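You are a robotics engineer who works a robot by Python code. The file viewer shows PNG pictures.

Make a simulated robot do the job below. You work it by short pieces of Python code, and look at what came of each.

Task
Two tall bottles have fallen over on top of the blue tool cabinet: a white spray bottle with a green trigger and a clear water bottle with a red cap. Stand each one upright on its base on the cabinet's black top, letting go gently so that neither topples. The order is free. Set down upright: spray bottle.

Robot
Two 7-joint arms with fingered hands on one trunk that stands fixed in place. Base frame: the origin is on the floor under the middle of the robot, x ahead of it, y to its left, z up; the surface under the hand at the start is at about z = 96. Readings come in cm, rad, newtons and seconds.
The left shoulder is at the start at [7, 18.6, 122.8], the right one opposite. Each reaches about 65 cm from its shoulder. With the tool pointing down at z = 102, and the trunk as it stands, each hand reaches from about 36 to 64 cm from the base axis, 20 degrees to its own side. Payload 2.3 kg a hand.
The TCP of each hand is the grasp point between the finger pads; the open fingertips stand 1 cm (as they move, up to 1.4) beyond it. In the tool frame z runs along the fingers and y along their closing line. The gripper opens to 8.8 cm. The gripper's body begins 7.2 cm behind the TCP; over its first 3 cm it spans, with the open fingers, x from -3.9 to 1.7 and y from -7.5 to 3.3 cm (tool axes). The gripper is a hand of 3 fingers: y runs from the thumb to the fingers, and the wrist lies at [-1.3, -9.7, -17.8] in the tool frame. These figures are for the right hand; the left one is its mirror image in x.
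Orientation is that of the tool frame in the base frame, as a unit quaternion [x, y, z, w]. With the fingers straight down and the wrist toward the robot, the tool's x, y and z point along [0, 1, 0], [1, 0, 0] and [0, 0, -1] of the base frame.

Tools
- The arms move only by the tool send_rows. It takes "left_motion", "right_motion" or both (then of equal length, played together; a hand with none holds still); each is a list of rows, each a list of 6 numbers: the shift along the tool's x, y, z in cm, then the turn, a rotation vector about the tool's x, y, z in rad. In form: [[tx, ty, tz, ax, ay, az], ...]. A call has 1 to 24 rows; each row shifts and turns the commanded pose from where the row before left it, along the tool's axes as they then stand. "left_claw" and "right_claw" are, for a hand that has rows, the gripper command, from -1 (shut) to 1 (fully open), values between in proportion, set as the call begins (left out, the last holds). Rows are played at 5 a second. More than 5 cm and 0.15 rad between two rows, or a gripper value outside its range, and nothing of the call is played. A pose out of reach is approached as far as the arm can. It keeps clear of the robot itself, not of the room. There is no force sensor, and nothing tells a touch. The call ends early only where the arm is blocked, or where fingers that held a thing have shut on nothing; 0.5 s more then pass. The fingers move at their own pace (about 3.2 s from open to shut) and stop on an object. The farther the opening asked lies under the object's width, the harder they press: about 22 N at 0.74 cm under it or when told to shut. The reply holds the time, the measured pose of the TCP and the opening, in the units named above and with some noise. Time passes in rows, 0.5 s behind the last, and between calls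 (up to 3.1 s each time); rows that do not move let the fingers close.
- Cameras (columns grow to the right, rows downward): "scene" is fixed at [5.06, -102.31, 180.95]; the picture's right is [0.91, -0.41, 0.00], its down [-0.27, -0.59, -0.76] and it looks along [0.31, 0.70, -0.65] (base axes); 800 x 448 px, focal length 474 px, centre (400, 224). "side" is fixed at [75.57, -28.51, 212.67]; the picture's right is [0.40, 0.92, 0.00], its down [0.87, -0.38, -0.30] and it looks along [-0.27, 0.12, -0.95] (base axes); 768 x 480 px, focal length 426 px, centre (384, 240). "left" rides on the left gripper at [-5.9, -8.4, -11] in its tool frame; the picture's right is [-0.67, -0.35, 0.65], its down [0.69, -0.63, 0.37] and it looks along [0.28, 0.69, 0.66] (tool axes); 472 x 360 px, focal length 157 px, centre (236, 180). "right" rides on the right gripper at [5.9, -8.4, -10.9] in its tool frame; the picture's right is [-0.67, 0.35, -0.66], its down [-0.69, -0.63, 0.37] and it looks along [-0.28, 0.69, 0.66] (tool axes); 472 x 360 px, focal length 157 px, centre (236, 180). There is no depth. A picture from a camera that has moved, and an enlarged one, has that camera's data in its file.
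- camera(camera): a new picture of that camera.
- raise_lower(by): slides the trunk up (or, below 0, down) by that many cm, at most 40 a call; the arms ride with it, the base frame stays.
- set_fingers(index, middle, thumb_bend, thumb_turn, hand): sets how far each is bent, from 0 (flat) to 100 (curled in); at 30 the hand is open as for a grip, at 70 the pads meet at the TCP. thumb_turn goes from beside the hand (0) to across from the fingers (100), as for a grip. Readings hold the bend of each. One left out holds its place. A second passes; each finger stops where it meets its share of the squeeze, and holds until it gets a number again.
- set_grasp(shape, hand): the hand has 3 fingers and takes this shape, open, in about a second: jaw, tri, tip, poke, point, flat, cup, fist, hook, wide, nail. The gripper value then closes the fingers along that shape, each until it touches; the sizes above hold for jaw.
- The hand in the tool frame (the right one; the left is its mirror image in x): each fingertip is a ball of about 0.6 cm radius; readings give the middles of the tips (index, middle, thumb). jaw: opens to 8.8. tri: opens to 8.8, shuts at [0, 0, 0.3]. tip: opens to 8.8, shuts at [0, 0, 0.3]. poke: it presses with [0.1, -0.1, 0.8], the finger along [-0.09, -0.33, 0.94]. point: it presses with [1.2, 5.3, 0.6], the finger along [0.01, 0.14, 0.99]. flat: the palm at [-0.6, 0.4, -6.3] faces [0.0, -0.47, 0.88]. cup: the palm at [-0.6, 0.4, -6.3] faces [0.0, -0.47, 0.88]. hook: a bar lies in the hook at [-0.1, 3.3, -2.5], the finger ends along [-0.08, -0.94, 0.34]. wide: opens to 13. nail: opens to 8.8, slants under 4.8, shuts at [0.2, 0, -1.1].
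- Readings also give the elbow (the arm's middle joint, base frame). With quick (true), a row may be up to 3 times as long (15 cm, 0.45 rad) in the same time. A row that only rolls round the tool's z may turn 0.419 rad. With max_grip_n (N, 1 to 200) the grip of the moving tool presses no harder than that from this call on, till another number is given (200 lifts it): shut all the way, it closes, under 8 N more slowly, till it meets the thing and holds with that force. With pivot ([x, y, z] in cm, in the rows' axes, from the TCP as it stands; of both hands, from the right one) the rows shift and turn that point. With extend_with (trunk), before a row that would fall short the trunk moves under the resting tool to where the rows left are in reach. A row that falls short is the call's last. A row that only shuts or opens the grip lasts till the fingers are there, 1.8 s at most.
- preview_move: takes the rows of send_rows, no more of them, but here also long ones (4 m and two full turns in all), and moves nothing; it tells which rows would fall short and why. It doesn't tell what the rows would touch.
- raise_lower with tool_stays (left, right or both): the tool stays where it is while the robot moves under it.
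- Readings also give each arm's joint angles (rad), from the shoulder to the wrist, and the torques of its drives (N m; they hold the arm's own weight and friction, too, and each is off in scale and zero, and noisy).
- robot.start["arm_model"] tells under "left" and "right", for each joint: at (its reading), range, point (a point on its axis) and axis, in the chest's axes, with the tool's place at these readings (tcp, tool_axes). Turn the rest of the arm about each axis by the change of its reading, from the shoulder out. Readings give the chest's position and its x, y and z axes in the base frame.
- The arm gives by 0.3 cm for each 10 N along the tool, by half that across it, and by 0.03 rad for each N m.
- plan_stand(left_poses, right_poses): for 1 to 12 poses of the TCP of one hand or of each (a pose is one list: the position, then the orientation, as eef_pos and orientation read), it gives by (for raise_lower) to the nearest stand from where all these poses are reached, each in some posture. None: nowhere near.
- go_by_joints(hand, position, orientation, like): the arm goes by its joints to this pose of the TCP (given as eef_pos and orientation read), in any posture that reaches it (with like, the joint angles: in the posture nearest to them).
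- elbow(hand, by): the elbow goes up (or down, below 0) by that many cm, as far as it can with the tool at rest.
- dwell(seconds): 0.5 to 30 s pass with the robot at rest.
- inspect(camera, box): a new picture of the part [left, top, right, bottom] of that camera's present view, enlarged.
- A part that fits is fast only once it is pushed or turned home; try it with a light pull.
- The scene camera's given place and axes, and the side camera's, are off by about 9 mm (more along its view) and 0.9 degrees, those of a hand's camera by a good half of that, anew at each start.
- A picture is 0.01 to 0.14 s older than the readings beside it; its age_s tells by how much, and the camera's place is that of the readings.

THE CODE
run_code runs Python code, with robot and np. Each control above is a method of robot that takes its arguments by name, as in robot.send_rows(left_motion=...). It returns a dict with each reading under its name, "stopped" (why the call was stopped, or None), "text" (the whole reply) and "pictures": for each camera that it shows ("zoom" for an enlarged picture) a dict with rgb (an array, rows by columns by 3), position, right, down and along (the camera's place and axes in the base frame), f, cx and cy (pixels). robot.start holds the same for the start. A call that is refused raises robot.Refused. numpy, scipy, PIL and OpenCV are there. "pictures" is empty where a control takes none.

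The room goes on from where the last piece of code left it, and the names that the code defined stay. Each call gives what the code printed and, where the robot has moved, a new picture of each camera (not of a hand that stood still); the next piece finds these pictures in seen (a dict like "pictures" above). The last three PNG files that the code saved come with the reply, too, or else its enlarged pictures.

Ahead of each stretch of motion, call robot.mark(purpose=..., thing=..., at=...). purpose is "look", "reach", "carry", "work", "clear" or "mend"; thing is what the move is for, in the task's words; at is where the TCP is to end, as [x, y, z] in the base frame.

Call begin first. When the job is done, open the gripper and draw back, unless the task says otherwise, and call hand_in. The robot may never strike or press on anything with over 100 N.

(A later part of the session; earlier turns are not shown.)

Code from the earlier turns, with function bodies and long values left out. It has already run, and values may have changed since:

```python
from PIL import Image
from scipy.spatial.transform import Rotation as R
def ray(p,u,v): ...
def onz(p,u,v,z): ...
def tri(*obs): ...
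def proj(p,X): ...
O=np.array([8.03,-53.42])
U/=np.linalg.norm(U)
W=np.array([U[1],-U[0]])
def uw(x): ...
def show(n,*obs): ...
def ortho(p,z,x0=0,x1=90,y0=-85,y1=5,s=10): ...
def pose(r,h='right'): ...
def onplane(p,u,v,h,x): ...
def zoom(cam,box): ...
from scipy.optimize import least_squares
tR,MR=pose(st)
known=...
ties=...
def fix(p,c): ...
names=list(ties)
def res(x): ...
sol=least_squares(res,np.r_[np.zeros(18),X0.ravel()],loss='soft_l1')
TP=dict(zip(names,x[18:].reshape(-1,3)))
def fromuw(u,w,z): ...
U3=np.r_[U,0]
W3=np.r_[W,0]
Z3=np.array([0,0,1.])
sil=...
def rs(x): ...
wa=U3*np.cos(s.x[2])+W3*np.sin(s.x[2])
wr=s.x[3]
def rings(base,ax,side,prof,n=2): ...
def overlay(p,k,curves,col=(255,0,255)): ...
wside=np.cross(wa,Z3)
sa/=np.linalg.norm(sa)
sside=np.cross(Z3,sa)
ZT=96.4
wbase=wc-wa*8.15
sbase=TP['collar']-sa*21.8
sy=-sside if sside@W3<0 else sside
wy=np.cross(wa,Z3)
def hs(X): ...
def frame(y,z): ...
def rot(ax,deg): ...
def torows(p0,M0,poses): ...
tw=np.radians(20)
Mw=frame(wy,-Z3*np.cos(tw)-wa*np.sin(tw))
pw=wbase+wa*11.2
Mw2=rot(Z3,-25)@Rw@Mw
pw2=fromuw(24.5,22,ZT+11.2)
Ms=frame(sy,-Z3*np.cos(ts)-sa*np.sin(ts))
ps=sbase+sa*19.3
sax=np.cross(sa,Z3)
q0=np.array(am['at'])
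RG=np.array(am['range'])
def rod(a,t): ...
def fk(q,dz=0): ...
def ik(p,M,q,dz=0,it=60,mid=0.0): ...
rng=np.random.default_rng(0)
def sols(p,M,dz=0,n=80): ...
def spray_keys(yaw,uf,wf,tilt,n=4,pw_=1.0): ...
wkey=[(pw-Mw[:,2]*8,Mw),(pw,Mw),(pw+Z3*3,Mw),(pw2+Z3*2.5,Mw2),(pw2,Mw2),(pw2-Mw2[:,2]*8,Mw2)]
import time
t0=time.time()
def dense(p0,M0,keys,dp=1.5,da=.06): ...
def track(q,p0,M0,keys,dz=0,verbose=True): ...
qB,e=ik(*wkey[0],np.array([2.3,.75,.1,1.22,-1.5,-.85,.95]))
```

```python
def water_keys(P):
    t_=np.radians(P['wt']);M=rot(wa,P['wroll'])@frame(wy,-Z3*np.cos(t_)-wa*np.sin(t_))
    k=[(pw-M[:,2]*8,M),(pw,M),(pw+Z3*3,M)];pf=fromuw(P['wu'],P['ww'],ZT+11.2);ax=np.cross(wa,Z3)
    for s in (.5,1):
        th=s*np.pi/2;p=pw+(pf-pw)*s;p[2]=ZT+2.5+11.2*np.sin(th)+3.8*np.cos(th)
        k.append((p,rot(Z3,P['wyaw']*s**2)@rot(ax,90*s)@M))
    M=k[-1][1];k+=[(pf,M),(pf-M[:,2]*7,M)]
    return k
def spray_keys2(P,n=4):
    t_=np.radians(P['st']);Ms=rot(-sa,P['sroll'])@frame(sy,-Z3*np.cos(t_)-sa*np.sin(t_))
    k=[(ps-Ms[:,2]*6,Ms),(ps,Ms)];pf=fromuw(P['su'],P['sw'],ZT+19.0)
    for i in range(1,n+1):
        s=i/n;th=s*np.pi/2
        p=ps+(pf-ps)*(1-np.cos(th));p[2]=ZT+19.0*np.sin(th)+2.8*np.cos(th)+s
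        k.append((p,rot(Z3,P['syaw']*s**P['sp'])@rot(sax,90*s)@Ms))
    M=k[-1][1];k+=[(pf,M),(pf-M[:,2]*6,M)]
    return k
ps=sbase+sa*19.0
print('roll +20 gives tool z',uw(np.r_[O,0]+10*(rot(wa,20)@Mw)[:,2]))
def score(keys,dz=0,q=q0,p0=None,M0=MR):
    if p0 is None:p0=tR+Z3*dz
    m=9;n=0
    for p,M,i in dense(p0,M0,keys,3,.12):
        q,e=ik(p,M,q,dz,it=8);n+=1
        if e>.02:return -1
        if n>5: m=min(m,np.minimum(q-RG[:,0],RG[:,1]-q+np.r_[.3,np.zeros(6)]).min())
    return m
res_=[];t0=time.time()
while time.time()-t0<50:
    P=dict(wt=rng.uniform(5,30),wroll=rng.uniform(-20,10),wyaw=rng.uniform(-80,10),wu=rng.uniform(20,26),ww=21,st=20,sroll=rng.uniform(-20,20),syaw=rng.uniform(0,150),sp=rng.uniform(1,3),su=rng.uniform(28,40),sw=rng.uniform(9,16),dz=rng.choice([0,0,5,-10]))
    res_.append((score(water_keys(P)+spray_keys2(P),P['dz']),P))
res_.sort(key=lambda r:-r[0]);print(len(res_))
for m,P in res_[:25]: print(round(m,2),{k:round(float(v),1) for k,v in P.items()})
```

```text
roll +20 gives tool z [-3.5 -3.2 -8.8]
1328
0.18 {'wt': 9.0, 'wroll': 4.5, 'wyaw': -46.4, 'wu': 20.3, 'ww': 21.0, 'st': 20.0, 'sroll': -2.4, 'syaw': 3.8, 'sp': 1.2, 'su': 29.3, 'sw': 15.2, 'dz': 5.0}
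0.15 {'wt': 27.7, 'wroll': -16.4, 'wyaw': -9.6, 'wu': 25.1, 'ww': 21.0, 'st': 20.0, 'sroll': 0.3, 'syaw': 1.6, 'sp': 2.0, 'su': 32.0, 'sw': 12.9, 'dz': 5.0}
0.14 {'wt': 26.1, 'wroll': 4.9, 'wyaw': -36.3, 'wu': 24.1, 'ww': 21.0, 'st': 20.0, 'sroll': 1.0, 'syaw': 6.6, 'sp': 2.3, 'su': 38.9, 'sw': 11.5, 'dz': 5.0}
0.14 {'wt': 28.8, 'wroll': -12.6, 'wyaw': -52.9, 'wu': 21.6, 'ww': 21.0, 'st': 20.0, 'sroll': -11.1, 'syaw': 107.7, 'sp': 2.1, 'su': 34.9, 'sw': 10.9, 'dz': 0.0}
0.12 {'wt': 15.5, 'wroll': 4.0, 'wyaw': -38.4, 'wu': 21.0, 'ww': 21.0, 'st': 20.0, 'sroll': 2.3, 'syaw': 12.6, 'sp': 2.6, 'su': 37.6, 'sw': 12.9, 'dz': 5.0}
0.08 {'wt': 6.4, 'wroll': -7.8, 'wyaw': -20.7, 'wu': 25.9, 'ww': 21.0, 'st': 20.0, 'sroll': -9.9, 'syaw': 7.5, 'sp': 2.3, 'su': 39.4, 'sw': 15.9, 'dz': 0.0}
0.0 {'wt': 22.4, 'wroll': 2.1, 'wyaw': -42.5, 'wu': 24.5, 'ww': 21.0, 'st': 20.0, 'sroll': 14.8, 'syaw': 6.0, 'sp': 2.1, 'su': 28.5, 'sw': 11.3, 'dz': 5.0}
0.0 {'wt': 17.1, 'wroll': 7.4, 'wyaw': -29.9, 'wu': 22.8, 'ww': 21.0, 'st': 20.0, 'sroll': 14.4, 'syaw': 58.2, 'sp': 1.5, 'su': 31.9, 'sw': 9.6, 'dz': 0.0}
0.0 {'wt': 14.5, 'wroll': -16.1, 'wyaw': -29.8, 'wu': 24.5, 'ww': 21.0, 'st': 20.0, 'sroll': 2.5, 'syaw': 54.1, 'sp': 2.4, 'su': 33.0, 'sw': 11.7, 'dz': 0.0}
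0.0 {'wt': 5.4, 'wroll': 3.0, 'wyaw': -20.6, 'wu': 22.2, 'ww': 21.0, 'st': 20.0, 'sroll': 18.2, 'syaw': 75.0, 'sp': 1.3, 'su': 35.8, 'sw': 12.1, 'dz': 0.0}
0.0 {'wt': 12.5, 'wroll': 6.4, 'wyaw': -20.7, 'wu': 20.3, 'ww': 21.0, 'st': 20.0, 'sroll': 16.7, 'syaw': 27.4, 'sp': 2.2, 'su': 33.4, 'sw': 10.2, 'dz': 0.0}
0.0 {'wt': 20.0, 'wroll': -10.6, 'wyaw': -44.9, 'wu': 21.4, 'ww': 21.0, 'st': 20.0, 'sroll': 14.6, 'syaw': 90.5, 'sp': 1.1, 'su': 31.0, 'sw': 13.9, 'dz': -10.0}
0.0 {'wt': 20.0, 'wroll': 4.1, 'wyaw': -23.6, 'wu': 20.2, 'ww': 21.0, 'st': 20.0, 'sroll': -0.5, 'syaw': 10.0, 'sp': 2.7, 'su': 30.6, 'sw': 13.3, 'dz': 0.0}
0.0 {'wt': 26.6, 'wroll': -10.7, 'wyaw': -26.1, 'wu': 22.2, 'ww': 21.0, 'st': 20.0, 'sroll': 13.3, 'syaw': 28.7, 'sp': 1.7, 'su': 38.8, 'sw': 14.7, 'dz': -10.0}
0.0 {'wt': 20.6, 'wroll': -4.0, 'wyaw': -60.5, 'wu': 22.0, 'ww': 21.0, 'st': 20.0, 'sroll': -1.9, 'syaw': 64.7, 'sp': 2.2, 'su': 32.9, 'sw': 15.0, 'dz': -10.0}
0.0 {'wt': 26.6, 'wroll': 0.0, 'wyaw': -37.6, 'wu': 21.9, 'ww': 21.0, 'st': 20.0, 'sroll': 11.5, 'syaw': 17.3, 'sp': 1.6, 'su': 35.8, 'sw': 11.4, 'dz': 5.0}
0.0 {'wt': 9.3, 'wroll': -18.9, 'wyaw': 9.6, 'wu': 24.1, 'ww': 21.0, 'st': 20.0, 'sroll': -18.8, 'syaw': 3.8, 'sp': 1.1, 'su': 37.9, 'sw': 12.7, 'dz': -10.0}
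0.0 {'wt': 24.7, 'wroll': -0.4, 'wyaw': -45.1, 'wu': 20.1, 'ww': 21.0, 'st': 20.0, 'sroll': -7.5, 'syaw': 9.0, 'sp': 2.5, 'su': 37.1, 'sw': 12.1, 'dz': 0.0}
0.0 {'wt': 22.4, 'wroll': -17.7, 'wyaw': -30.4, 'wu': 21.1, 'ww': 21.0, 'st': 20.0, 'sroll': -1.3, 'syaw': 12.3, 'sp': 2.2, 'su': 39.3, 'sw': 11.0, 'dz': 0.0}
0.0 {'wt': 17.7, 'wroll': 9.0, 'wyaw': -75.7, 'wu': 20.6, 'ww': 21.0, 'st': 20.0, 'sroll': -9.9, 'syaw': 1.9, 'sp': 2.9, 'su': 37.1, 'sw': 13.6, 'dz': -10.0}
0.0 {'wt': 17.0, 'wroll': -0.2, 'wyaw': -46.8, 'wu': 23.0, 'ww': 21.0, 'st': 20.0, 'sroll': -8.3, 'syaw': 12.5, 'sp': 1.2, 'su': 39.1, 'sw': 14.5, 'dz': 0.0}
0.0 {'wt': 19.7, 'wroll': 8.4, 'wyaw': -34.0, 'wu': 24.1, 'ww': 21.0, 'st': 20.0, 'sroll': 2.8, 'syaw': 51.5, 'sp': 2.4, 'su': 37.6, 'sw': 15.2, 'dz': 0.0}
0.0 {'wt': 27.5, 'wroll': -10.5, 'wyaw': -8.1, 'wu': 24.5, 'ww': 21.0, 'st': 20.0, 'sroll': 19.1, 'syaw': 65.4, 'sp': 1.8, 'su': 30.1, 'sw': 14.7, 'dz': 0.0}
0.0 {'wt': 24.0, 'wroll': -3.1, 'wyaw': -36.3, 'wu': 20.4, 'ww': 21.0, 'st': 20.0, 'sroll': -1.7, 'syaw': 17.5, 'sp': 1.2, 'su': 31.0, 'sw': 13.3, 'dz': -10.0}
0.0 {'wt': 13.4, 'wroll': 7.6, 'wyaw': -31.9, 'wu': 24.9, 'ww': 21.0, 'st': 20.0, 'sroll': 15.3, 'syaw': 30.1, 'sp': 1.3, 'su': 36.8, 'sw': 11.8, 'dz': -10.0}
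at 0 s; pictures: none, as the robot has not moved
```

```python
def scoreB(P,v=False):
    keys=water_keys(P)+spray_keys2(P)
    q,e=ik(*keys[0],np.array([2.3,.75,.1,1.22,-1.5,-.85,.95]))
    if v: track(q,*keys[0],keys[1:])
    return score(keys[1:],0,q,*keys[0])
res_=[];t0=time.time()
while time.time()-t0<50:
    P=dict(wt=20,wroll=0,wyaw=rng.uniform(-70,0),wu=rng.uniform(20,26),ww=21,st=20,sroll=rng.uniform(-15,15),syaw=rng.uniform(0,160),sp=rng.uniform(1,3),su=rng.uniform(30,40),sw=rng.uniform(9,18))
    res_.append((scoreB(P),P))
res_.sort(key=lambda r:-r[0]);print(len(res_))
for lo,hi in ((0,60),(60,110),(110,160)):
  for m,P in [r for r in res_ if lo<r[1]['syaw']<hi][:7]: print(round(m,2),{k:round(float(v),1) for k,v in P.items()})
scoreB(res_[0][1],True)
```

```text
1279
0.3 {'wt': 20.0, 'wroll': 0.0, 'wyaw': -25.1, 'wu': 22.9, 'ww': 21.0, 'st': 20.0, 'sroll': 2.5, 'syaw': 3.2, 'sp': 1.2, 'su': 32.5, 'sw': 15.7}
0.24 {'wt': 20.0, 'wroll': 0.0, 'wyaw': -8.3, 'wu': 22.0, 'ww': 21.0, 'st': 20.0, 'sroll': 4.2, 'syaw': 12.6, 'sp': 1.9, 'su': 31.4, 'sw': 17.6}
0.23 {'wt': 20.0, 'wroll': 0.0, 'wyaw': -54.7, 'wu': 22.5, 'ww': 21.0, 'st': 20.0, 'sroll': -2.4, 'syaw': 6.6, 'sp': 2.1, 'su': 34.5, 'sw': 15.5}
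0.22 {'wt': 20.0, 'wroll': 0.0, 'wyaw': -38.6, 'wu': 22.0, 'ww': 21.0, 'st': 20.0, 'sroll': 2.4, 'syaw': 0.4, 'sp': 2.3, 'su': 35.5, 'sw': 10.9}
0.22 {'wt': 20.0, 'wroll': 0.0, 'wyaw': -44.2, 'wu': 21.4, 'ww': 21.0, 'st': 20.0, 'sroll': -1.7, 'syaw': 0.2, 'sp': 2.6, 'su': 33.7, 'sw': 15.4}
0.21 {'wt': 20.0, 'wroll': 0.0, 'wyaw': -32.8, 'wu': 21.5, 'ww': 21.0, 'st': 20.0, 'sroll': 2.9, 'syaw': 50.3, 'sp': 1.5, 'su': 32.8, 'sw': 15.3}
0.19 {'wt': 20.0, 'wroll': 0.0, 'wyaw': -31.8, 'wu': 23.5, 'ww': 21.0, 'st': 20.0, 'sroll': -0.4, 'syaw': 5.7, 'sp': 1.6, 'su': 31.8, 'sw': 14.7}
0.3 {'wt': 20.0, 'wroll': 0.0, 'wyaw': -44.9, 'wu': 23.8, 'ww': 21.0, 'st': 20.0, 'sroll': -9.1, 'syaw': 93.8, 'sp': 1.0, 'su': 32.9, 'sw': 17.2}
0.3 {'wt': 20.0, 'wroll': 0.0, 'wyaw': -39.9, 'wu': 25.4, 'ww': 21.0, 'st': 20.0, 'sroll': -12.3, 'syaw': 93.4, 'sp': 1.4, 'su': 31.6, 'sw': 16.3}
0.3 {'wt': 20.0, 'wroll': 0.0, 'wyaw': -22.3, 'wu': 21.1, 'ww': 21.0, 'st': 20.0, 'sroll': 2.3, 'syaw': 108.7, 'sp': 2.4, 'su': 39.9, 'sw': 17.9}
0.3 {'wt': 20.0, 'wroll': 0.0, 'wyaw': -14.4, 'wu': 22.9, 'ww': 21.0, 'st': 20.0, 'sroll': 3.5, 'syaw': 68.0, 'sp': 1.8, 'su': 39.6, 'sw': 17.1}
0.3 {'wt': 20.0, 'wroll': 0.0, 'wyaw': -17.0, 'wu': 21.9, 'ww': 21.0, 'st': 20.0, 'sroll': 4.2, 'syaw': 66.6, 'sp': 2.6, 'su': 38.6, 'sw': 16.5}
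0.28 {'wt': 20.0, 'wroll': 0.0, 'wyaw': -46.7, 'wu': 22.6, 'ww': 21.0, 'st': 20.0, 'sroll': -6.0, 'syaw': 93.2, 'sp': 1.3, 'su': 33.6, 'sw': 17.0}
0.26 {'wt': 20.0, 'wroll': 0.0, 'wyaw': -63.3, 'wu': 20.3, 'ww': 21.0, 'st': 20.0, 'sroll': -6.7, 'syaw': 102.5, 'sp': 1.1, 'su': 32.1, 'sw': 17.9}
0.3 {'wt': 20.0, 'wroll': 0.0, 'wyaw': -11.6, 'wu': 20.3, 'ww': 21.0, 'st': 20.0, 'sroll': 4.0, 'syaw': 129.7, 'sp': 1.9, 'su': 38.5, 'sw': 15.4}
0.3 {'wt': 20.0, 'wroll': 0.0, 'wyaw': -1.8, 'wu': 24.2, 'ww': 21.0, 'st': 20.0, 'sroll': 8.6, 'syaw': 149.7, 'sp': 2.0, 'su': 35.3, 'sw': 16.7}
0.3 {'wt': 20.0, 'wroll': 0.0, 'wyaw': -43.6, 'wu': 25.8, 'ww': 21.0, 'st': 20.0, 'sroll': 10.6, 'syaw': 141.8, 'sp': 1.4, 'su': 38.3, 'sw': 17.9}
0.3 {'wt': 20.0, 'wroll': 0.0, 'wyaw': -51.9, 'wu': 25.4, 'ww': 21.0, 'st': 20.0, 'sroll': 10.7, 'syaw': 138.4, 'sp': 1.1, 'su': 31.1, 'sw': 10.7}
0.3 {'wt': 20.0, 'wroll': 0.0, 'wyaw': -33.5, 'wu': 25.6, 'ww': 21.0, 'st': 20.0, 'sroll': 13.1, 'syaw': 159.3, 'sp': 2.1, 'su': 38.3, 'sw': 15.0}
0.3 {'wt': 20.0, 'wroll': 0.0, 'wyaw': -53.1, 'wu': 21.4, 'ww': 21.0, 'st': 20.0, 'sroll': 3.3, 'syaw': 132.5, 'sp': 1.0, 'su': 34.5, 'sw': 17.1}
0.3 {'wt': 20.0, 'wroll': 0.0, 'wyaw': -51.6, 'wu': 23.4, 'ww': 21.0, 'st': 20.0, 'sroll': 10.4, 'syaw': 154.0, 'sp': 1.7, 'su': 32.6, 'sw': 14.0}
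1 [ 2.16  0.81  0.05  1.24 -1.65 -0.66  1.17] elb [ 21. -35. 130.] e 0.0 m 0.81
2 [ 2.28  0.82  0.03  1.27 -1.6  -0.73  1.08] elb [ 20. -35. 131.] e 0.0 m 0.69
3 [ 2.97  1.02 -0.49  1.42 -0.89 -0.33  0.73] elb [ 11. -39. 133.] e 0.0 m 0.0
4 [ 2.82  0.97 -0.73  1.91 -0.36  0.9   1.08] elb [ 12. -38. 133.] e 0.0 m 0.15
5 [ 2.74  1.07 -0.66  1.86 -0.38  0.94  1.04] elb [ 12. -39. 131.] e 0.0 m 0.23
6 [ 2.95  0.9  -1.08  2.07 -0.59  1.05  1.29] elb [ 11. -38. 135.] e 0.0 m 0.02
7 [ 2.67  0.6  -1.2   2.11 -1.16  0.9   0.97] elb [ 16. -33. 138.] e 0.001 m 0.29
8 [ 2.5   0.78 -0.96  2.05 -0.93  0.9   0.74] elb [ 17. -36. 134.] e 0.0 m 0.46
9 [ 2.59  0.38 -1.07  2.08 -1.24  0.8   0.73] elb [ 19. -29. 140.] e 0.0 m 0.38
10 [ 2.62  0.15 -1.09  2.08 -1.33  0.86  0.44] elb [ 19. -24. 142.] e 0.0 m 0.35
11 [ 2.61  0.13 -1.06  2.06 -1.23  1.04 -0.1 ] elb [ 19. -24. 142.] e 0.001 m 0.36
12 [ 2.5   0.35 -0.95  1.87 -1.19  1.34 -0.64] elb [ 21. -28. 139.] e 0.0 m 0.47
13 [ 2.47  0.37 -0.93  1.87 -1.17  1.34 -0.67] elb [ 21. -29. 138.] e 0.0 m 0.5
14 [ 2.63  0.26 -1.07  2.16 -1.25  1.44 -0.76] elb [ 19. -26. 141.] e 0.0 m 0.34
at 0 s; pictures: none, as the robot has not moved
```

```python
P=dict(wt=20,wroll=0,wyaw=-20,wu=23,ww=21,st=20,sroll=0,syaw=105,sp=1.8,su=38,sw=16)
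print(scoreB(P,True))
pA=pw-Mw[:,2]*10-W3*2
qB,e=ik(pA,Mw,np.array([2.3,.85,.15,1.3,-1.6,-.9,.95]));print(qB,e,pA,uw(pA))
def segd(x,a,b):
    t=np.clip((x-a)@(b-a)/((b-a)@(b-a)),0,1);return np.linalg.norm(x-a-t*(b-a))
for s_ in np.linspace(0,1,11):
    t,M,pts,_=fk(q0+(qB-q0)*s_);print(round(s_,1),uw(t),'fing',uw(t+M@[0,6.2,-1]),'knuck',uw(t+M@[0,3.5,-8]),'cam-forearm',segd(t+M@[5.9,-8.4,-10.9],pts[3],pts[5]).round(1),'dev',segd(t,tR,pA).round(1),'elb',pts[3].round(0))
print(robot.plan_stand(right_poses=[list(map(float,np.r_[p,R.from_matrix(M).as_quat()])) for p,M in [(pA,Mw)]+water_keys(P)[3:]+spray_keys2(P)[1:]])['text'])
```

```text
1 [ 2.16  0.81  0.05  1.24 -1.65 -0.66  1.17] elb [ 21. -35. 130.] e 0.0 m 0.81
2 [ 2.28  0.82  0.03  1.27 -1.6  -0.73  1.08] elb [ 20. -35. 131.] e 0.0 m 0.69
3 [ 2.97  1.05 -0.49  1.33 -0.57 -0.39  0.3 ] elb [ 11. -39. 133.] e 0.0 m 0.0
4 [ 2.97  1.13 -0.94  1.49  1.72 -0.75 -1.33] elb [ 10. -40. 131.] e 0.0 m 0.0
5 [ 2.94  1.23 -0.9   1.45  1.71 -0.74 -1.39] elb [ 10. -41. 128.] e 0.0 m 0.03
6 [ 2.97  1.12 -1.22  1.41  1.65 -1.01 -1.17] elb [  9. -40. 131.] e 0.0 m 0.0
7 [ 2.77  0.62 -1.14  1.95  1.64 -0.64 -1.81] elb [ 14. -34. 139.] e 0.0 m 0.2
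8 [ 2.64  0.79 -0.96  1.95  1.98 -0.59 -2.18] elb [ 15. -36. 135.] e 0.0 m 0.33
9 [ 2.69  0.33 -0.9   2.07  1.94 -0.31 -2.16] elb [ 17. -28. 141.] e 0.0 m 0.28
10 [ 2.68  0.01 -0.82  2.08  1.84 -0.26 -2.31] elb [ 19. -21. 143.] e 0.0 m 0.29
11 [ 2.49 -0.23 -0.96  2.16  2.21 -0.78 -3.  ] elb [ 22. -15. 140.] e 0.0 m 0.0
12 [ 1.56 -0.13 -1.62  1.93  2.85 -1.99 -3.  ] elb [ 30. -18. 123.] e 0.0 m 0.0
13 [ 1.54 -0.13 -1.61  1.93  2.86 -1.98 -3.  ] elb [ 30. -18. 122.] e 0.014 m 0.0
14 [ 1.61 -0.32 -1.66  2.24  2.74 -2.01 -3.  ] elb [ 29. -14. 124.] e 0.137 m 0.0
-1
[ 2.46  0.8   0.15  1.37 -1.6  -0.99  1.03] 6.701427131559837e-06 [ 42.24 -47.56 109.64] [ 28.5  19.9 109.6]
0.0 [ 22.4   0.6 133.2] fing [ 26.9   5.  134.2] knuck [ 24.9   3.1 141.2] cam-forearm 5.4 dev 0.4 elb [ 11. -19. 145.]
0.1 [ 21.9   0.6 128.5] fing [ 25.7   5.4 127.7] knuck [ 24.8   5.4 135.2] cam-forearm 5.8 dev 3.5 elb [ 13. -21. 145.]
0.2 [ 20.9   0.5 124.7] fing [ 24.    5.5 122.4] knuck [ 24.2   6.9 129.8] cam-forearm 6.6 dev 6.3 elb [ 14. -23. 144.]
0.3 [ 19.9   1.  121.7] fing [ 22.1   5.8 118.3] knuck [ 23.4   8.1 125.3] cam-forearm 7.6 dev 8.4 elb [ 15. -25. 143.]
0.4 [ 19.    2.1 119.1] fing [ 20.3   6.9 115.2] knuck [ 22.7   9.6 121.8] cam-forearm 8.6 dev 9.8 elb [ 16. -26. 142.]
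0.5 [ 18.6   4.1 116.7] fing [ 19.3   9.  112.8] knuck [ 22.5  11.5 119.1] cam-forearm 9.4 dev 10.4 elb [ 17. -28. 141.]
0.6 [ 18.9   6.7 114.4] fing [ 19.3  12.  111. ] knuck [ 23.1  13.8 117.2] cam-forearm 9.9 dev 10.2 elb [ 18. -30. 140.]
0.7 [ 20.1   9.8 112.3] fing [ 20.4  15.6 109.7] knuck [ 24.5  16.4 116. ] cam-forearm 10.0 dev 9.0 elb [ 19. -31. 138.]
0.8 [ 22.3  13.2 110.6] fing [ 22.7  19.3 109.1] knuck [ 26.6  19.  115.5] cam-forearm 10.0 dev 6.9 elb [ 19. -32. 137.]
0.9 [ 25.2  16.6 109.6] fing [ 25.7  22.8 109.3] knuck [ 29.   21.3 115.9] cam-forearm 10.0 dev 3.8 elb [ 19. -34. 136.]
1.0 [ 28.5  19.9 109.6] fing [ 28.9  26.1 110.6] knuck [ 31.3  23.3 117.2] cam-forearm 10.0 dev 0.0 elb [ 19. -35. 134.]
by: 0.0
at 0 s; pictures: scene, side
```

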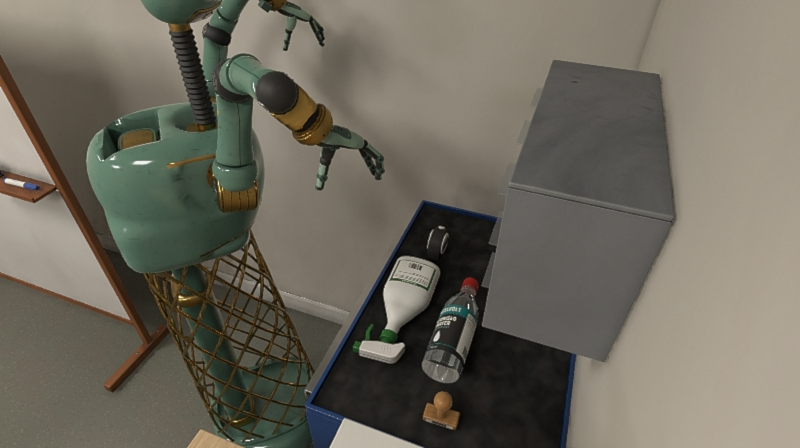

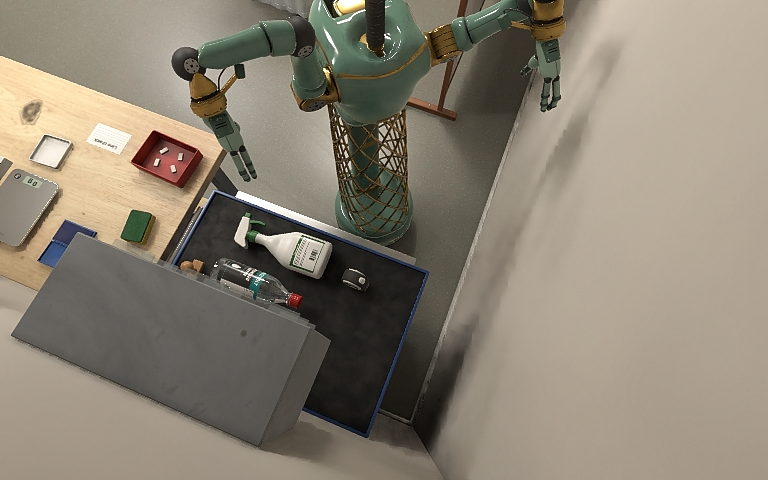

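```python
likes=[[2.46,.8,.15,1.37,-1.6,-.99,1.03],[2.3,1.0,.6,1.37,-1.9,-1.2,.95],[2.04,1.15,1.0,1.37,-2.1,-1.35,.87],[1.7,1.2,1.46,1.37,-2.25,-1.45,.79],[1.3,1.15,2.1,1.37,-2.5,-1.6,.65]]
Ps=[dict(wt=20,wroll=0,wyaw=wy_,wu=23,ww=21,st=20,sroll=0,syaw=sy_,sp=1.6,su=38,sw=16) for wy_ in (-10,-25,-40,-55,-70) for sy_ in (80,100,120)]
for l in likes:
    q,e=ik(pA,Mw,np.array(l))
    path=[fk(q0+(q-q0)*s_) for s_ in np.linspace(0,1,21)]
    print(q,fk(q)[2][3].round(0),'dev',max(segd(f[0],tR,pA) for f in path).round(1),'minz',min((f[0]+f[1]@[0,6,0])[2] for f in path).round(1))
    print(np.array([score(water_keys(P_)+spray_keys2(P_),0,q,pA,Mw) for P_ in Ps]).reshape(5,3).T)
```

```text
[ 2.46  0.8   0.15  1.37 -1.6  -0.99  1.03] [ 19. -35. 134.] dev 10.4 minz 108.3
[[-1.   -1.   -1.    0.    0.  ]
 [-1.   -1.   -1.    0.1   0.  ]
 [-1.   -1.   -1.    0.26  0.  ]]
[ 2.32  1.03  0.59  1.37 -1.89 -1.25  0.98] [ 18. -38. 130.] dev 12.0 minz 105.3
[[ 0.07  0.07  0.07 -1.   -1.  ]
 [ 0.21  0.2   0.07 -1.   -1.  ]
 [ 0.34  0.2   0.07 -1.   -1.  ]]
[ 2.07  1.14  1.02  1.37 -2.07 -1.41  0.9 ] [ 18. -39. 127.] dev 13.4 minz 102.6
[[ 0.07  0.07  0.   -1.   -1.  ]
 [ 0.21  0.21 -1.   -1.   -1.  ]
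 [ 0.38  0.31 -1.   -1.   -1.  ]]
[ 1.75  1.18  1.49  1.37 -2.23 -1.53  0.83] [ 18. -39. 125.] dev 15.5 minz 100.0
[[-1 -1 -1 -1 -1]
 [-1 -1 -1 -1 -1]
 [-1 -1 -1 -1 -1]]
[ 1.32  1.14  2.12  1.37 -2.46 -1.67  0.69] [ 18. -39. 121.] dev 19.5 minz 97.5
[[-1.    0.08 -1.   -1.   -1.  ]
 [-1.    0.21 -1.   -1.   -1.  ]
 [-1.    0.34 -1.   -1.   -1.  ]]
at 0 s; pictures: none, as the robot has not moved
```

```python
def handpts(gap=8.8):
    g=gap/2+.6;k=g/5
    chains=[([(0,-g,.15),(0,-2-2.4*k,-1.6),(0,-2.6-.8*k,-4.4),(0,-2.1,-7.8)],.85),
            ([(.5,g,.25),(.6,1.6+3.05*k,-1),(.8,2.8+1.15*k,-2.9),(1.2,2.7,-6.6)],.75),
            ([(-.9,g,.3),(-1.0,1.9+3.5*k,-1),(-1.2,3.8+1.3*k,-3.5),(-1.5,2.6,-7.2)],.75),
            ([(-.3,1.4,-8),(-.5,-4,-11)],2.3),([(-1.3,-6,-12.9),(-1.3,-6.5,-13.6)],3.7),([(-1.3,-8,-15.6),(-1.3,-9.7,-17.8)],3),([(5.9,-8.4,-10.9),(6.3,-9.4,-11.9)],2)]
    P_=[];r=[]
    for c,rad in chains:
        c=np.array(c,float)
        for a,b in zip(c[:-1],c[1:]):
            for s_ in np.linspace(0,1,4):P_.append(a+(b-a)*s_);r.append(rad)
    return np.array(P_),np.array(r)
def boxd(X,lo,hi):
    Y=np.c_[(X[:,:2]-O)@U,(X[:,:2]-O)@W,X[:,2]]
    return np.linalg.norm(np.maximum(0,np.maximum(np.array(lo)-Y,Y-np.array(hi))),axis=1)
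def capd(X,a,b,r):
    t=np.clip((X-a)@(b-a)/((b-a)@(b-a)),0,1);return np.linalg.norm(X-a-np.outer(t,b-a),axis=1)-r
OBS={'wall':lambda X:boxd(X,(11,25.6,119.3),(57,46,148)),'top':lambda X:boxd(X,(0,0,0),(68,46,96.4)),'stamp':lambda X:boxd(X,(5.3,21.3,96),(9.5,28,104.6)),'tape':lambda X:boxd(X,(46.3,8.3,96),(54,12.6,102.8)),
     'water':lambda X:np.minimum(capd(X,wbase+wa*2,wbase+wa*17,3.85),capd(X,wbase,wbase+wa*24,1.8)),'spray':lambda X:np.minimum(boxd(X,(25,3.5,96),(41,14.5,102.1)),boxd(X,(13.3,3.5,96),(25,14,101)))}
def clear(poses,gap=8.8,extra=None):
    hp,hr=handpts(gap) if extra is None else extra
    return {k:round(float(min((f(p+hp@M.T)-hr).min() for p,M,*_ in poses)),1) for k,f in OBS.items()}
pA=pw-Mw[:,2]*11-W3*1.5
qB,e=ik(pA,Mw,np.array([2.34,1.0,.55,1.37,-1.87,-1.23,.98]))
c=clear([fk(q0+(qB-q0)*s_) for s_ in np.linspace(0,1,41)]);print(qB,c)
assert min(c.values())>2.5
def L(x): return [float(v) for v in x]
def rep(r):
    p,M=pose(r);print('t',r['t'],'stop',r['stopped'],'pos',p,'uw',uw(p),'err',p-cmd[0],np.degrees(R.from_matrix(M@cmd[1].T).as_rotvec()),'gap',r['right_finger_gap'],r['right_bend'],r['right_fingertips'])
    print('  q',r['right_joint angles'],'tau',r['right_joint torques'],'elb',r['right_elbow'],'chest',r['chest position'])
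robot.mark(purpose='reach',thing='water bottle',at=L(pw))
r=robot.go_by_joints(hand='right',position=L(pA),orientation=L(R.from_matrix(Mw).as_quat()),like=L(qB))
cmd=(pA,Mw);rep(r);print(r['text'][:300])
```

```text
[ 2.33  0.98  0.57  1.31 -1.83 -1.23  0.94] {'wall': 1.7, 'top': 9.4, 'stamp': 14.9, 'tape': 15.6, 'water': 2.6, 'spray': 3.7}
Traceback (most recent call last):
  File "code19", line 26, in <module>
    assert min(c.values())>2.5
           ^^^^^^^^^^^^^^^^^^^
AssertionError
at 0 s; pictures: none, as the robot has not moved
```

```python
pA=pw-Mw[:,2]*10-W3*2.3
qB,e=ik(pA,Mw,np.array([2.39,.94,.42,1.37,-1.78,-1.16,1.0]))
c=clear([fk(q0+(qB-q0)*s_) for s_ in np.linspace(0,1,41)]);print(qB,c)
print(np.array([score(water_keys(P_)+spray_keys2(P_),0,qB,pA,Mw) for P_ in Ps]).reshape(5,3).T)
def L(x): return [float(v) for v in x]
def rep(r):
    p,M=pose(r);print('t',r['t'],'stop',r['stopped'],'pos',p,'uw',uw(p),'err',p-cmd[0],np.degrees(R.from_matrix(M@cmd[1].T).as_rotvec()),'gap',r['right_finger_gap'],r['right_bend'],r['right_fingertips'])
    print('  q',r['right_joint angles'],'tau',r['right_joint torques'],'elb',r['right_elbow'],'chest',r['chest position'])
assert min(c.values())>2.3
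robot.mark(purpose='reach',thing='water bottle',at=L(pw))
r=robot.go_by_joints(hand='right',position=L(pA),orientation=L(R.from_matrix(Mw).as_quat()),like=L(qB))
cmd=(pA,Mw);rep(r);print(r['text'][:300])
```

```text
[ 2.41  0.96  0.41  1.39 -1.8  -1.17  1.02] {'wall': 2.8, 'top': 9.2, 'stamp': 13.2, 'tape': 15.3, 'water': 2.3, 'spray': 4.0}
[[ 0.06  0.06  0.   -1.   -1.  ]
 [ 0.21  0.14  0.   -1.   -1.  ]
 [ 0.29  0.14  0.   -1.   -1.  ]]
Traceback (most recent call last):
  File "code20", line 9, in <module>
    assert min(c.values())>2.3
           ^^^^^^^^^^^^^^^^^^^
AssertionError
at 0 s; pictures: none, as the robot has not moved
```

```python
robot.mark(purpose='reach',thing='water bottle',at=L(pw))
r=robot.go_by_joints(hand='right',position=L(pA),orientation=L(R.from_matrix(Mw).as_quat()),like=L(qB))
cmd=(pA,Mw);rep(r);print(r['text'][:300])
```

```text
t 3.9 stop None pos [ 41.89 -47.42 109.66] uw [ 28.3  19.5 109.7] err [-0.14 -0.08  0.02] [0.1  0.15 0.11] gap 8.79 [30.0, 30.0, 30.0, 97.0] [[0.49, 4.85, 0.2], [-0.94, 4.93, 0.27], [0.05, -4.98, 0.08]]
  q [2.47, 0.932, 0.321, 1.419, -1.758, -1.133, 1.025] tau [4.84, -3.71, 2.12, -1.5, -0.32, 0.03, 0.07] elb [17.79, -36.59, 132.38] chest [0.42, -0.06, 122.65]
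t: 3.9
left_eef_pos: [34.66, 25.62, 133.91]
left_orientation: [0.706, 0.708, 0.0, 0.0]
left_finger_gap: 8.75
left_shape: jaw
left_bend: [30.0, 30.0, 30.0, 97.0]
left_fingertips: [[-0.54, 4.96, 0.23], [0.92, 5.0, 0.32], [0.09, -5.0, 0.12]]
left_joint angles: [2.705, 0.972, 1.422, 1.541, 1.838, 1.831,
at 4 s; pictures: scene, right, side
```

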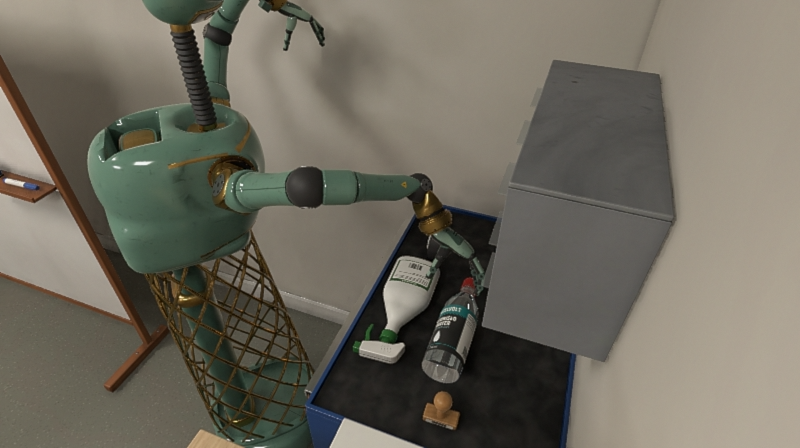

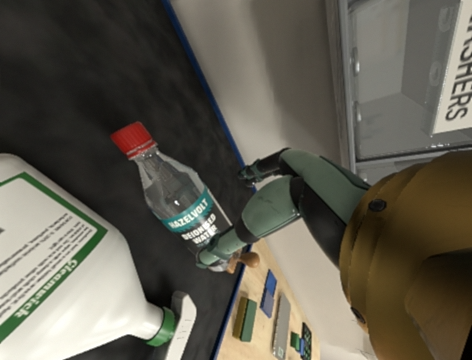

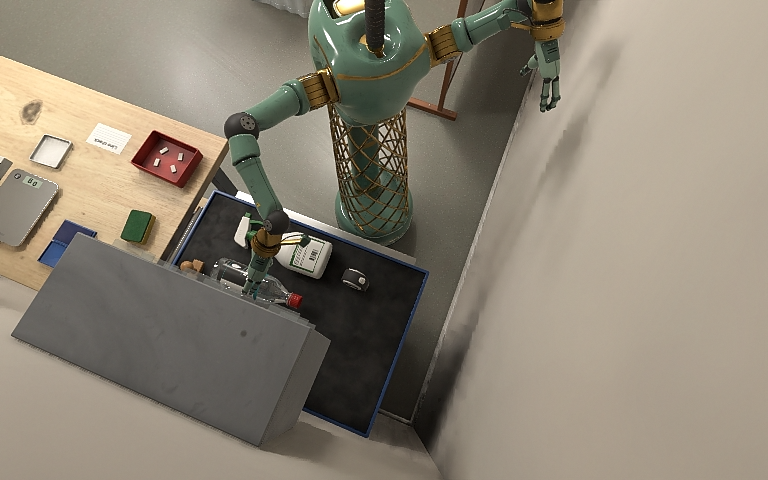

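```python
r1=r;H1=seen['right']
e1=zoom('right',[90,105,300,285]);e2=zoom('scene',[390,225,524,300]);e3=zoom('side',[200,235,328,315])
def ball(p,k,X,rad):
    q=fix(p,k);d=X-q['position'];d/=np.linalg.norm(d);a=np.cross(d,q['down']);a/=np.linalg.norm(a);b=np.cross(d,a);th=np.linspace(0,2*np.pi,30)
    return X+rad*(np.outer(np.cos(th),a)+np.outer(np.sin(th),b))
def tips(r):
    p,M=pose(r);return [p+M@np.array(f) for f in r['right_fingertips']]
wprof=[(0,3.3,3.3),(.6,wr,wr),(2.5,wr,wr),(8,wr,wr),(14,wr,wr),(21.3,1.4,1.4),(22.8,1.65,1.65),(24.85,1.65,1.65)]
sprof=[(0,4.6,2.3,2.5),(.7,5.25,2.8,2.5),(10.3,5.25,2.8,2.5),(18.2,1.4,1.4),(21,1.75,1.75),(22.6,1.75,1.75),(26.8,1.3,1.3)]
cur=rings(wbase,wa,wside,wprof)+rings(sbase,sa,sside,sprof)
Image.fromarray(np.hstack([overlay(e1,'h',cur+[ball(e1,'h',X,.6) for X in tips(r)]),overlay(H1,'h',cur)])).resize((1888,720),Image.LANCZOS).save('o1.png')
Image.fromarray(overlay(e2,'s',[ball(e2,'s',X,.6) for X in tips(r)])).save('o2.png')
Image.fromarray(overlay(e3,'d',[ball(e3,'d',X,.6) for X in tips(r)])).save('o3.png')
for P_ in Ps:
    tx=robot.preview_move(right_motion=torows(*cmd,water_keys(P_)+spray_keys2(P_)))['text']
    print(P_['wyaw'],P_['syaw'],tx.split('\n')[0][:170])
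```

```text
-10 80 every row is in reach
-10 100 every row is in reach
-10 120 every row is in reach
-25 80 every row is in reach
-25 100 every row is in reach
-25 120 every row is in reach
-40 80 every row is in reach
-40 100 every row is in reach
-40 120 every row is in reach
-55 80 right hand would fall short: row 12 (row 12: the arm would meet the robot's body; short by 1.6 cm and 0.14 rad; another posture of the arm reaches the last pose; with ext
-55 100 every row is in reach
-55 120 every row is in reach
-70 80 right hand would fall short: row 12 (row 12: the arm would meet the robot's body; short by 1.6 cm and 0.14 rad; another posture of the arm reaches the last pose; with ext
-70 100 every row is in reach
-70 120 every row is in reach
at 4 s; pictures: scene, side, o1.png, o2.png, o3.png
```

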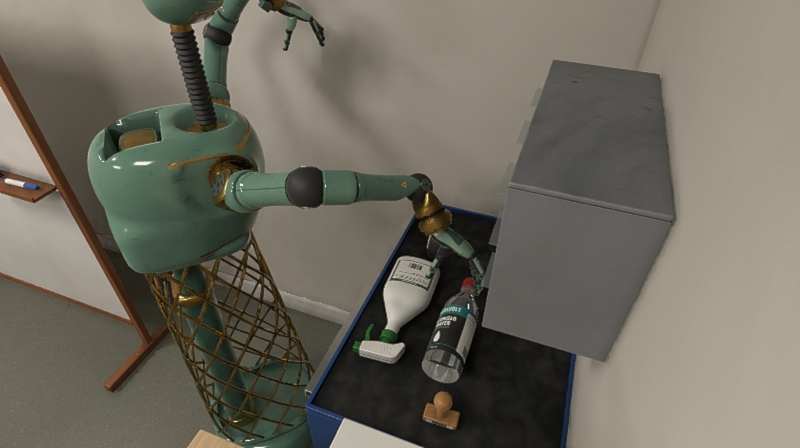

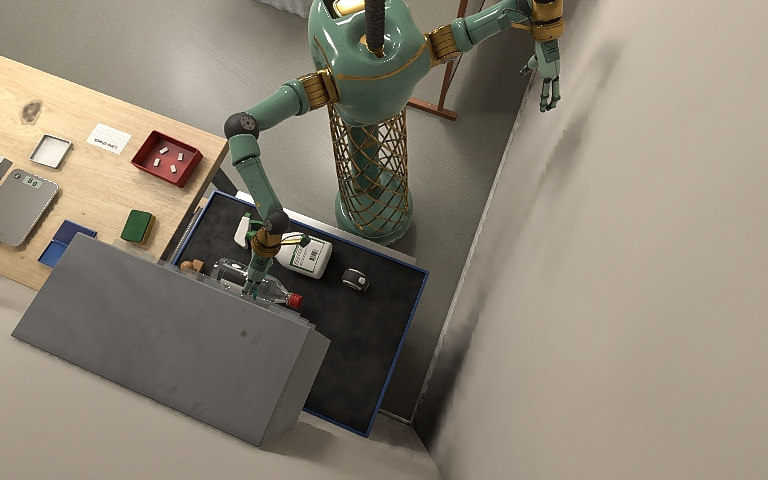

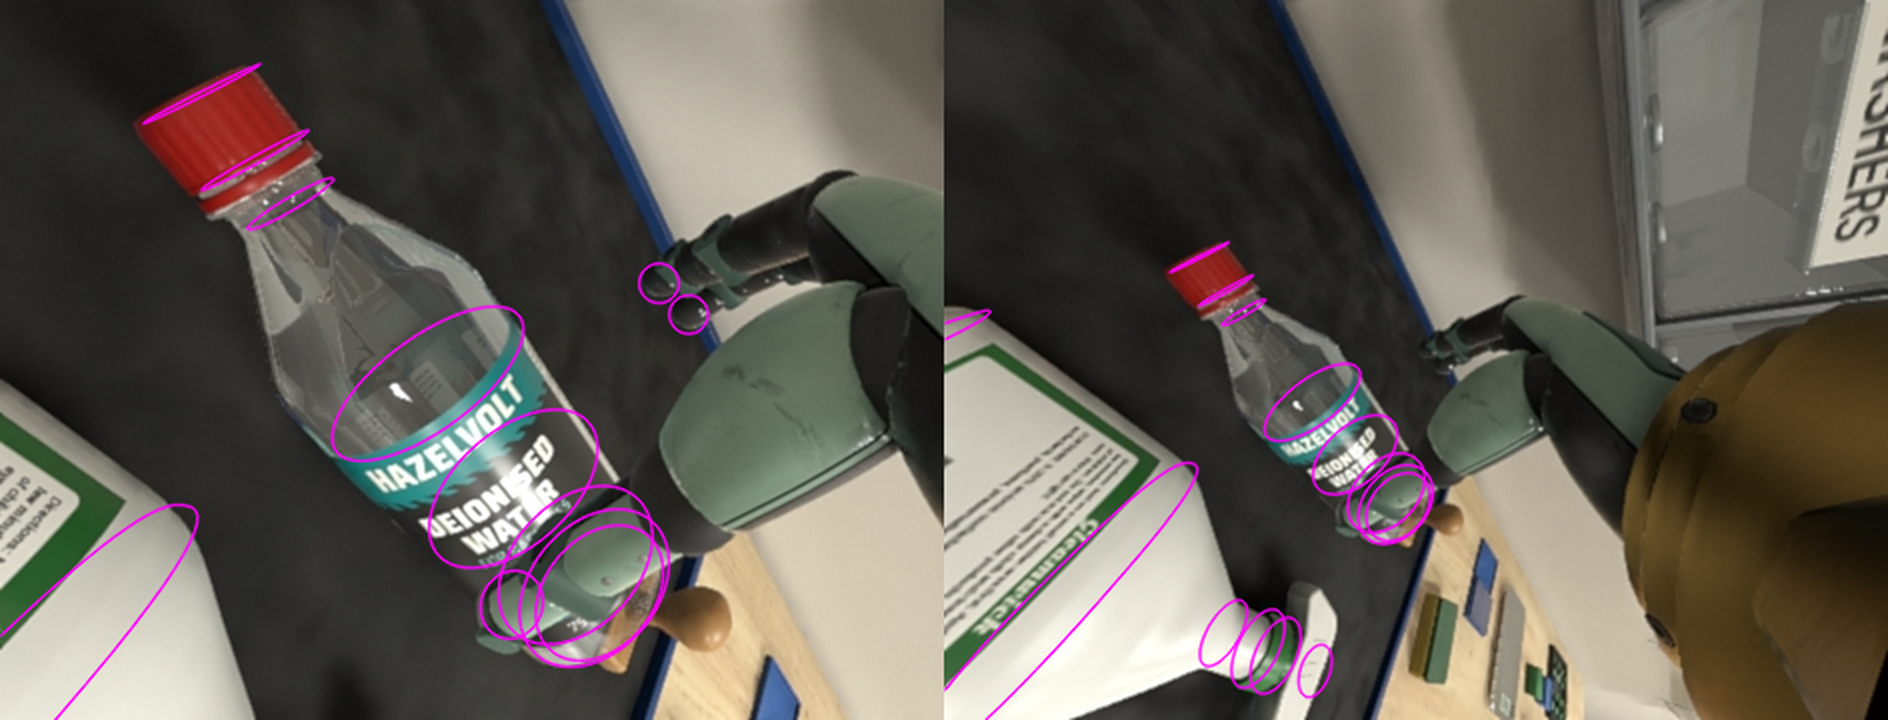

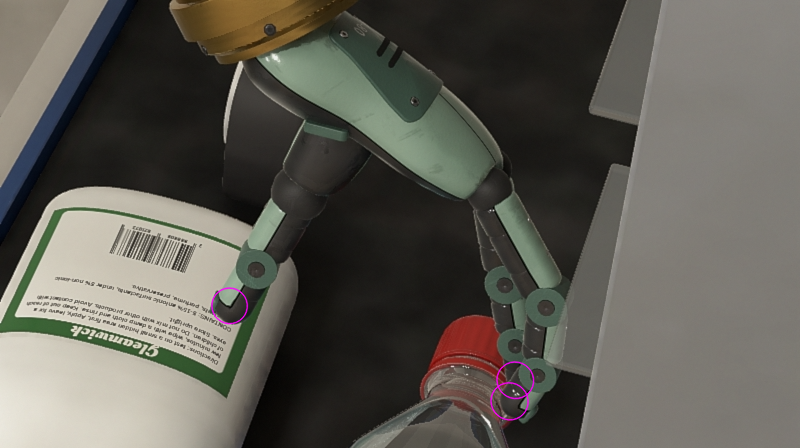

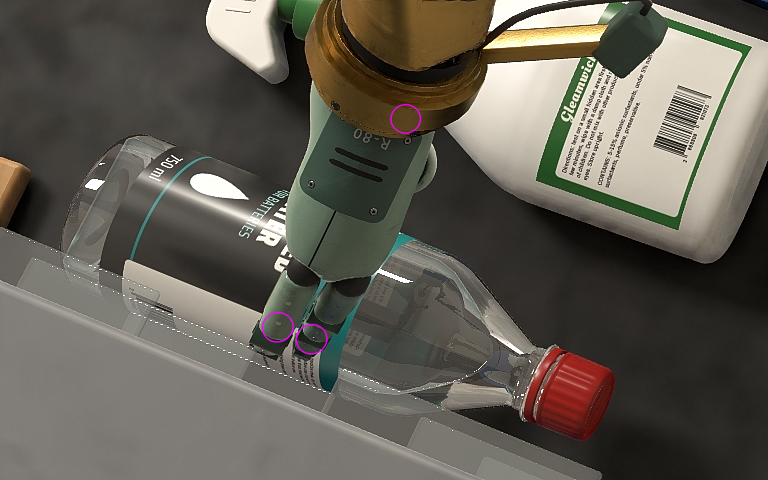

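```python
f1=tips(r1)
known+=[('s',e2,229,306,f1[2]),('s',e2,514,400,f1[1]),('h',e1,329.5,141.5,f1[0]),('h',e1,344.5,157,f1[1])]
ties['cap'].append(('h',e1,112,64));ties['T'].append(('h',e1,257,195));ties['l2'].append(('h',H1,107.5,231.5));ties['l3'].append(('h',H1,23,171.5));ties['knob'].append(('h',e1,350,309));ties['collar'].append(('h',H1,159,325))
sol=least_squares(res,sol.x,loss='soft_l1')
x=sol.x;cal={'s':x[:6],'d':x[6:12],'h':x[12:18]};print({k:(v*[1,1,1,57,57,57]).round(2) for k,v in cal.items()},np.sqrt((sol.fun**2).mean()))
TP0=TP;TP=dict(zip(names,x[18:].reshape(-1,3)))
for n in names: print(n,TP[n],TP[n]-TP0[n])
sil.append(('h',e1,[(160,218),(180,246),(262,161),(302,226)]))
s=least_squares(rs,[21,100,0,3.7]);print(s.x*[1,1,57,1],np.round(s.fun,2))
```

```text
{'s': array([ 0.26,  1.26,  1.27,  0.41,  0.2 , -0.25]), 'd': array([-0.14,  0.25, -0.79, -0.03,  0.27, -0.33]), 'h': array([ 0.46, -0.02, -0.63, -0.17, -0.54, -0.05])} 0.5658756315901243
l1 [ 33.65 -34.49 101.08] [-0.03  0.1  -0.07]
l2 [ 40.22 -40.62 100.73] [-0.05  0.11 -0.09]
l3 [ 44.97 -35.5  100.77] [-0.05  0.09 -0.08]
l4 [ 38.32 -29.43 101.17] [-0.03  0.09 -0.06]
bar [ 40.61 -33.59 101.92] [-0.04  0.09 -0.07]
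trig [ 26.15 -43.06  99.19] [-0.02  0.11 -0.08]
noz [ 21.41 -46.66  98.95] [-0.02  0.12 -0.08]
groove [ 26.2  -50.09  99.96] [-0.03  0.12 -0.09]
collar [ 28.06 -47.11  99.12] [-0.02  0.12 -0.12]
droptip [ 36.75 -52.34 102.94] [-0.03  0.11 -0.09]
T [ 42.62 -50.03 103.77] [-0.07  0.07 -0.03]
knob [ 30.52 -65.63 102.41] [-0.03  0.13 -0.21]
cap [ 49.99 -42.4  100.2 ] [-0.01  0.16 -0.16]
cNL [56.47 -5.87 96.74] [-0.04  0.09 -0.07]
cNR [  8.62 -53.56  97.21] [-0.03  0.15 -0.11]
cFL [ 88.46 -38.03  97.04] [-0.04  0.08 -0.3 ]
wFR [ 36.11 -65.81 147.13] [ 0.01  0.05 -0.09]
wFL [ 68.15 -34.05 145.76] [-0.06 -0.05 -0.08]
[ 21.85 100.12  -0.78   3.83] [-0.05 -0.04  0.01 -0.01  0.06  0.06  0.02  0.01 -0.02  0.05 -0.08 -0.03  0.06 -0.01 -0.16 -0.05  0.13  0.06 -0.07 -0.08 -0.03 -0.17  0.16  0.18 -0.01  0.   -0.    0.08]
at 4 s; pictures: none, as the robot has not moved
```

```python
ZT=96.3
wa=U3*np.cos(s.x[2])+W3*np.sin(s.x[2]);wc=fromuw(22,s.x[0],s.x[1]);wr=s.x[3];wbase=wc-wa*8.1;wy=np.cross(wa,Z3);wside=wy
lab=[TP[k] for k in ('l1','l2','l3','l4')];sa=TP['collar']-np.mean(lab,0);sa[2]=0;sa/=np.linalg.norm(sa);sside=np.cross(Z3,sa);sy=sside*np.sign(sside@W3);sax=np.cross(sa,Z3);sbase=TP['collar']-sa*21.8
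Mw=frame(wy,-Z3*np.cos(tw)-wa*np.sin(tw));pw=wbase+wa*11.3+Mw[:,2]*.2
def ease(n): 
    t=np.arange(1,n+1)/n;return t*t*(3-2*t)
def bez(pts,s):
    pts=[np.array(p,float) for p in pts]
    while len(pts)>1: pts=[a+(b-a)*s for a,b in zip(pts[:-1],pts[1:])]
    return pts[0]
def slerp(A,B,s): return A@R.from_rotvec(R.from_matrix(A.T@B).as_rotvec()*s).as_matrix()
def play(poses,**kw):
    global cmd,r
    rows=torows(*cmd,poses);a=np.array(rows)
    print('max step',np.linalg.norm(a[:,:3],axis=1).max().round(2),np.linalg.norm(a[:,3:],axis=1).max().round(3))
    r=robot.send_rows(right_motion=rows,**kw);cmd=poses[-1];rep(r);return r
zt=Mw[:,2]
path=[(bez([cmd[0],pw-zt*8,pw-zt*7,pw-zt*4,pw],s_),slerp(cmd[1],Mw,min(1,2*s_))) for s_ in ease(9)]
print([(Mw.T@(p-pw)).round(2) for p,M in path]);print(clear(path))
robot.mark(purpose='reach',thing='water bottle',at=L(pw))
play(path)
e2=zoom('scene',[385,280,519,385]);e1=zoom('right',[90,60,330,300])
```

```text
[array([-0.13, -1.91, -9.97]), array([-0.09, -1.28, -9.22]), array([-0.05, -0.66, -8.22]), array([-0.02, -0.25, -6.99]), array([-0.  , -0.07, -5.47]), array([-0.  , -0.01, -3.69]), array([-0.  , -0.  , -1.92]), array([-0.  , -0.  , -0.54]), array([0., 0., 0.])]
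{'wall': 2.5, 'top': 2.4, 'stamp': 14.0, 'tape': 10.9, 'water': -0.1, 'spray': 1.4}
max step 1.78 0.0
t 6.1 stop None pos [ 40.99 -51.29  99.85] uw [25.  21.6 99.8] err [-0.24 -0.   -0.08] [0.21 0.2  0.18] gap 8.81 [30.0, 30.0, 30.0, 97.0] [[0.49, 4.85, 0.2], [-0.94, 4.93, 0.27], [0.04, -5.14, 0.05]]
  q [2.147, 0.974, 0.271, 1.281, -1.854, -0.822, 1.15] tau [5.24, -2.68, 1.75, -1.71, -0.22, 0.01, 0.01] elb [19.44, -37.44, 128.12] chest [0.42, -0.08, 122.65]
at 6 s; pictures: scene, right, side, 057_zoom.png, 058_zoom.png
```

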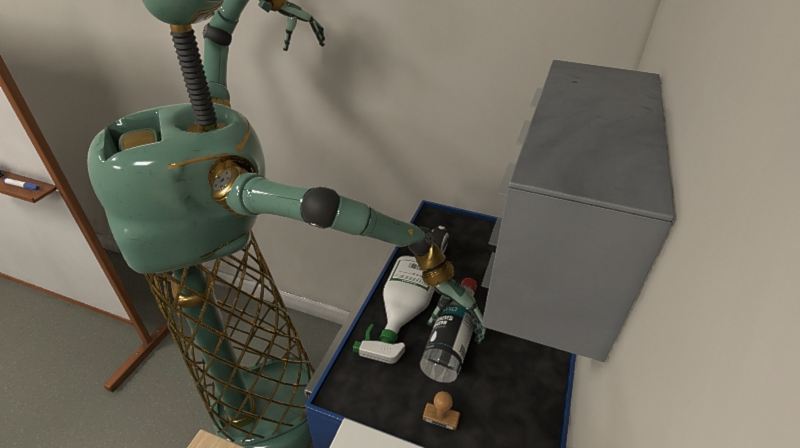

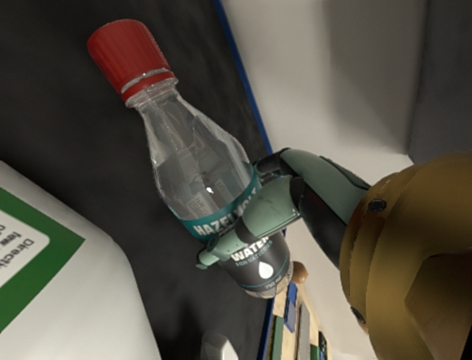

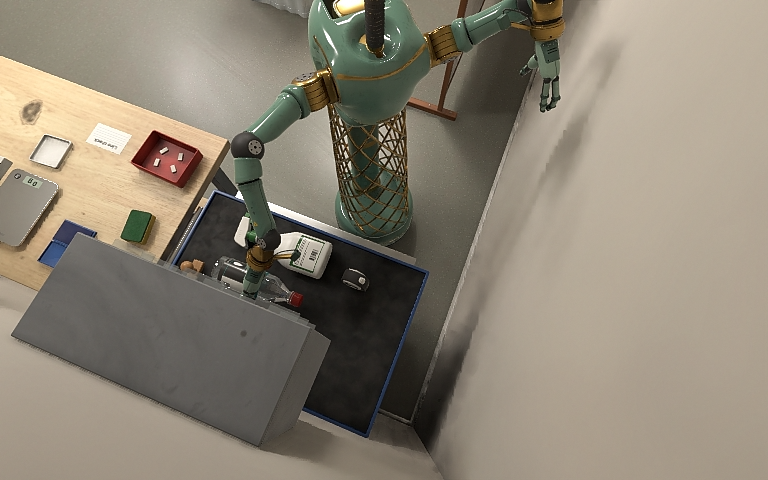

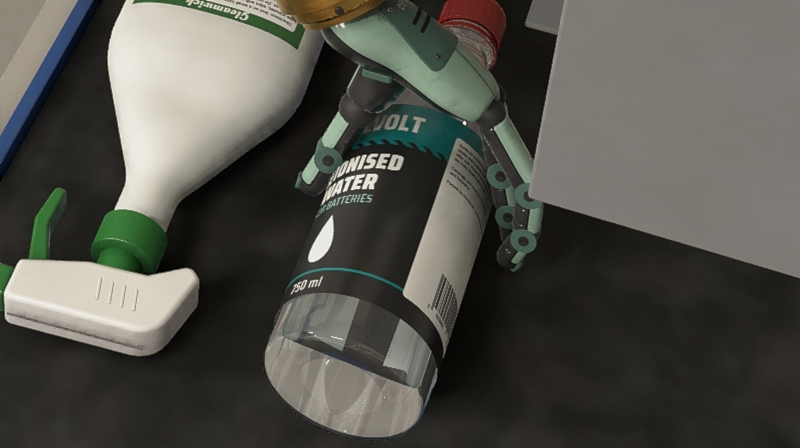

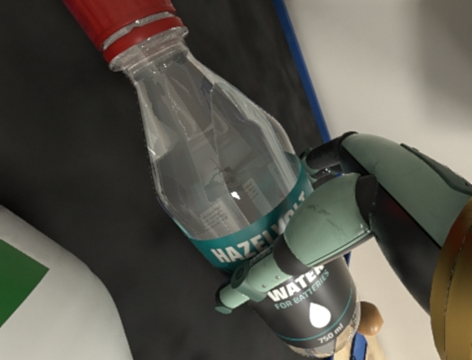

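```python
r_open=r
play([cmd],right_claw=-1)
e2=zoom('scene',[385,280,519,385]);e1=robot.camera(camera='right')['pictures']['right'];e3=zoom('side',[200,235,328,315])
cur=rings(wbase,wa,wside,wprof)
Image.fromarray(overlay(e1,'h',cur)).resize((944,720),Image.LANCZOS).save('o1.png')
Image.fromarray(overlay(e2,'s',cur)).save('o2.png');Image.fromarray(overlay(e3,'d',cur)).save('o3.png')
```

```text
max step 0.0 0.0
t 7.9 stop None pos [ 41.04 -51.26  99.87] uw [25.  21.6 99.9] err [-0.19  0.03 -0.06] [0.19 0.19 0.07] gap 6.75 [44.0, 44.0, 33.0, 98.0] [[0.45, 3.44, 0.31], [-0.93, 3.45, 0.27], [0.02, -4.28, 0.29]]
  q [2.147, 0.974, 0.272, 1.279, -1.854, -0.822, 1.15] tau [5.37, -2.99, 1.46, -1.46, -0.34, -0.08, 0.06] elb [19.44, -37.44, 128.12] chest [0.43, -0.06, 122.65]
at 8 s; pictures: scene, right, side, o1.png, o2.png, o3.png
```

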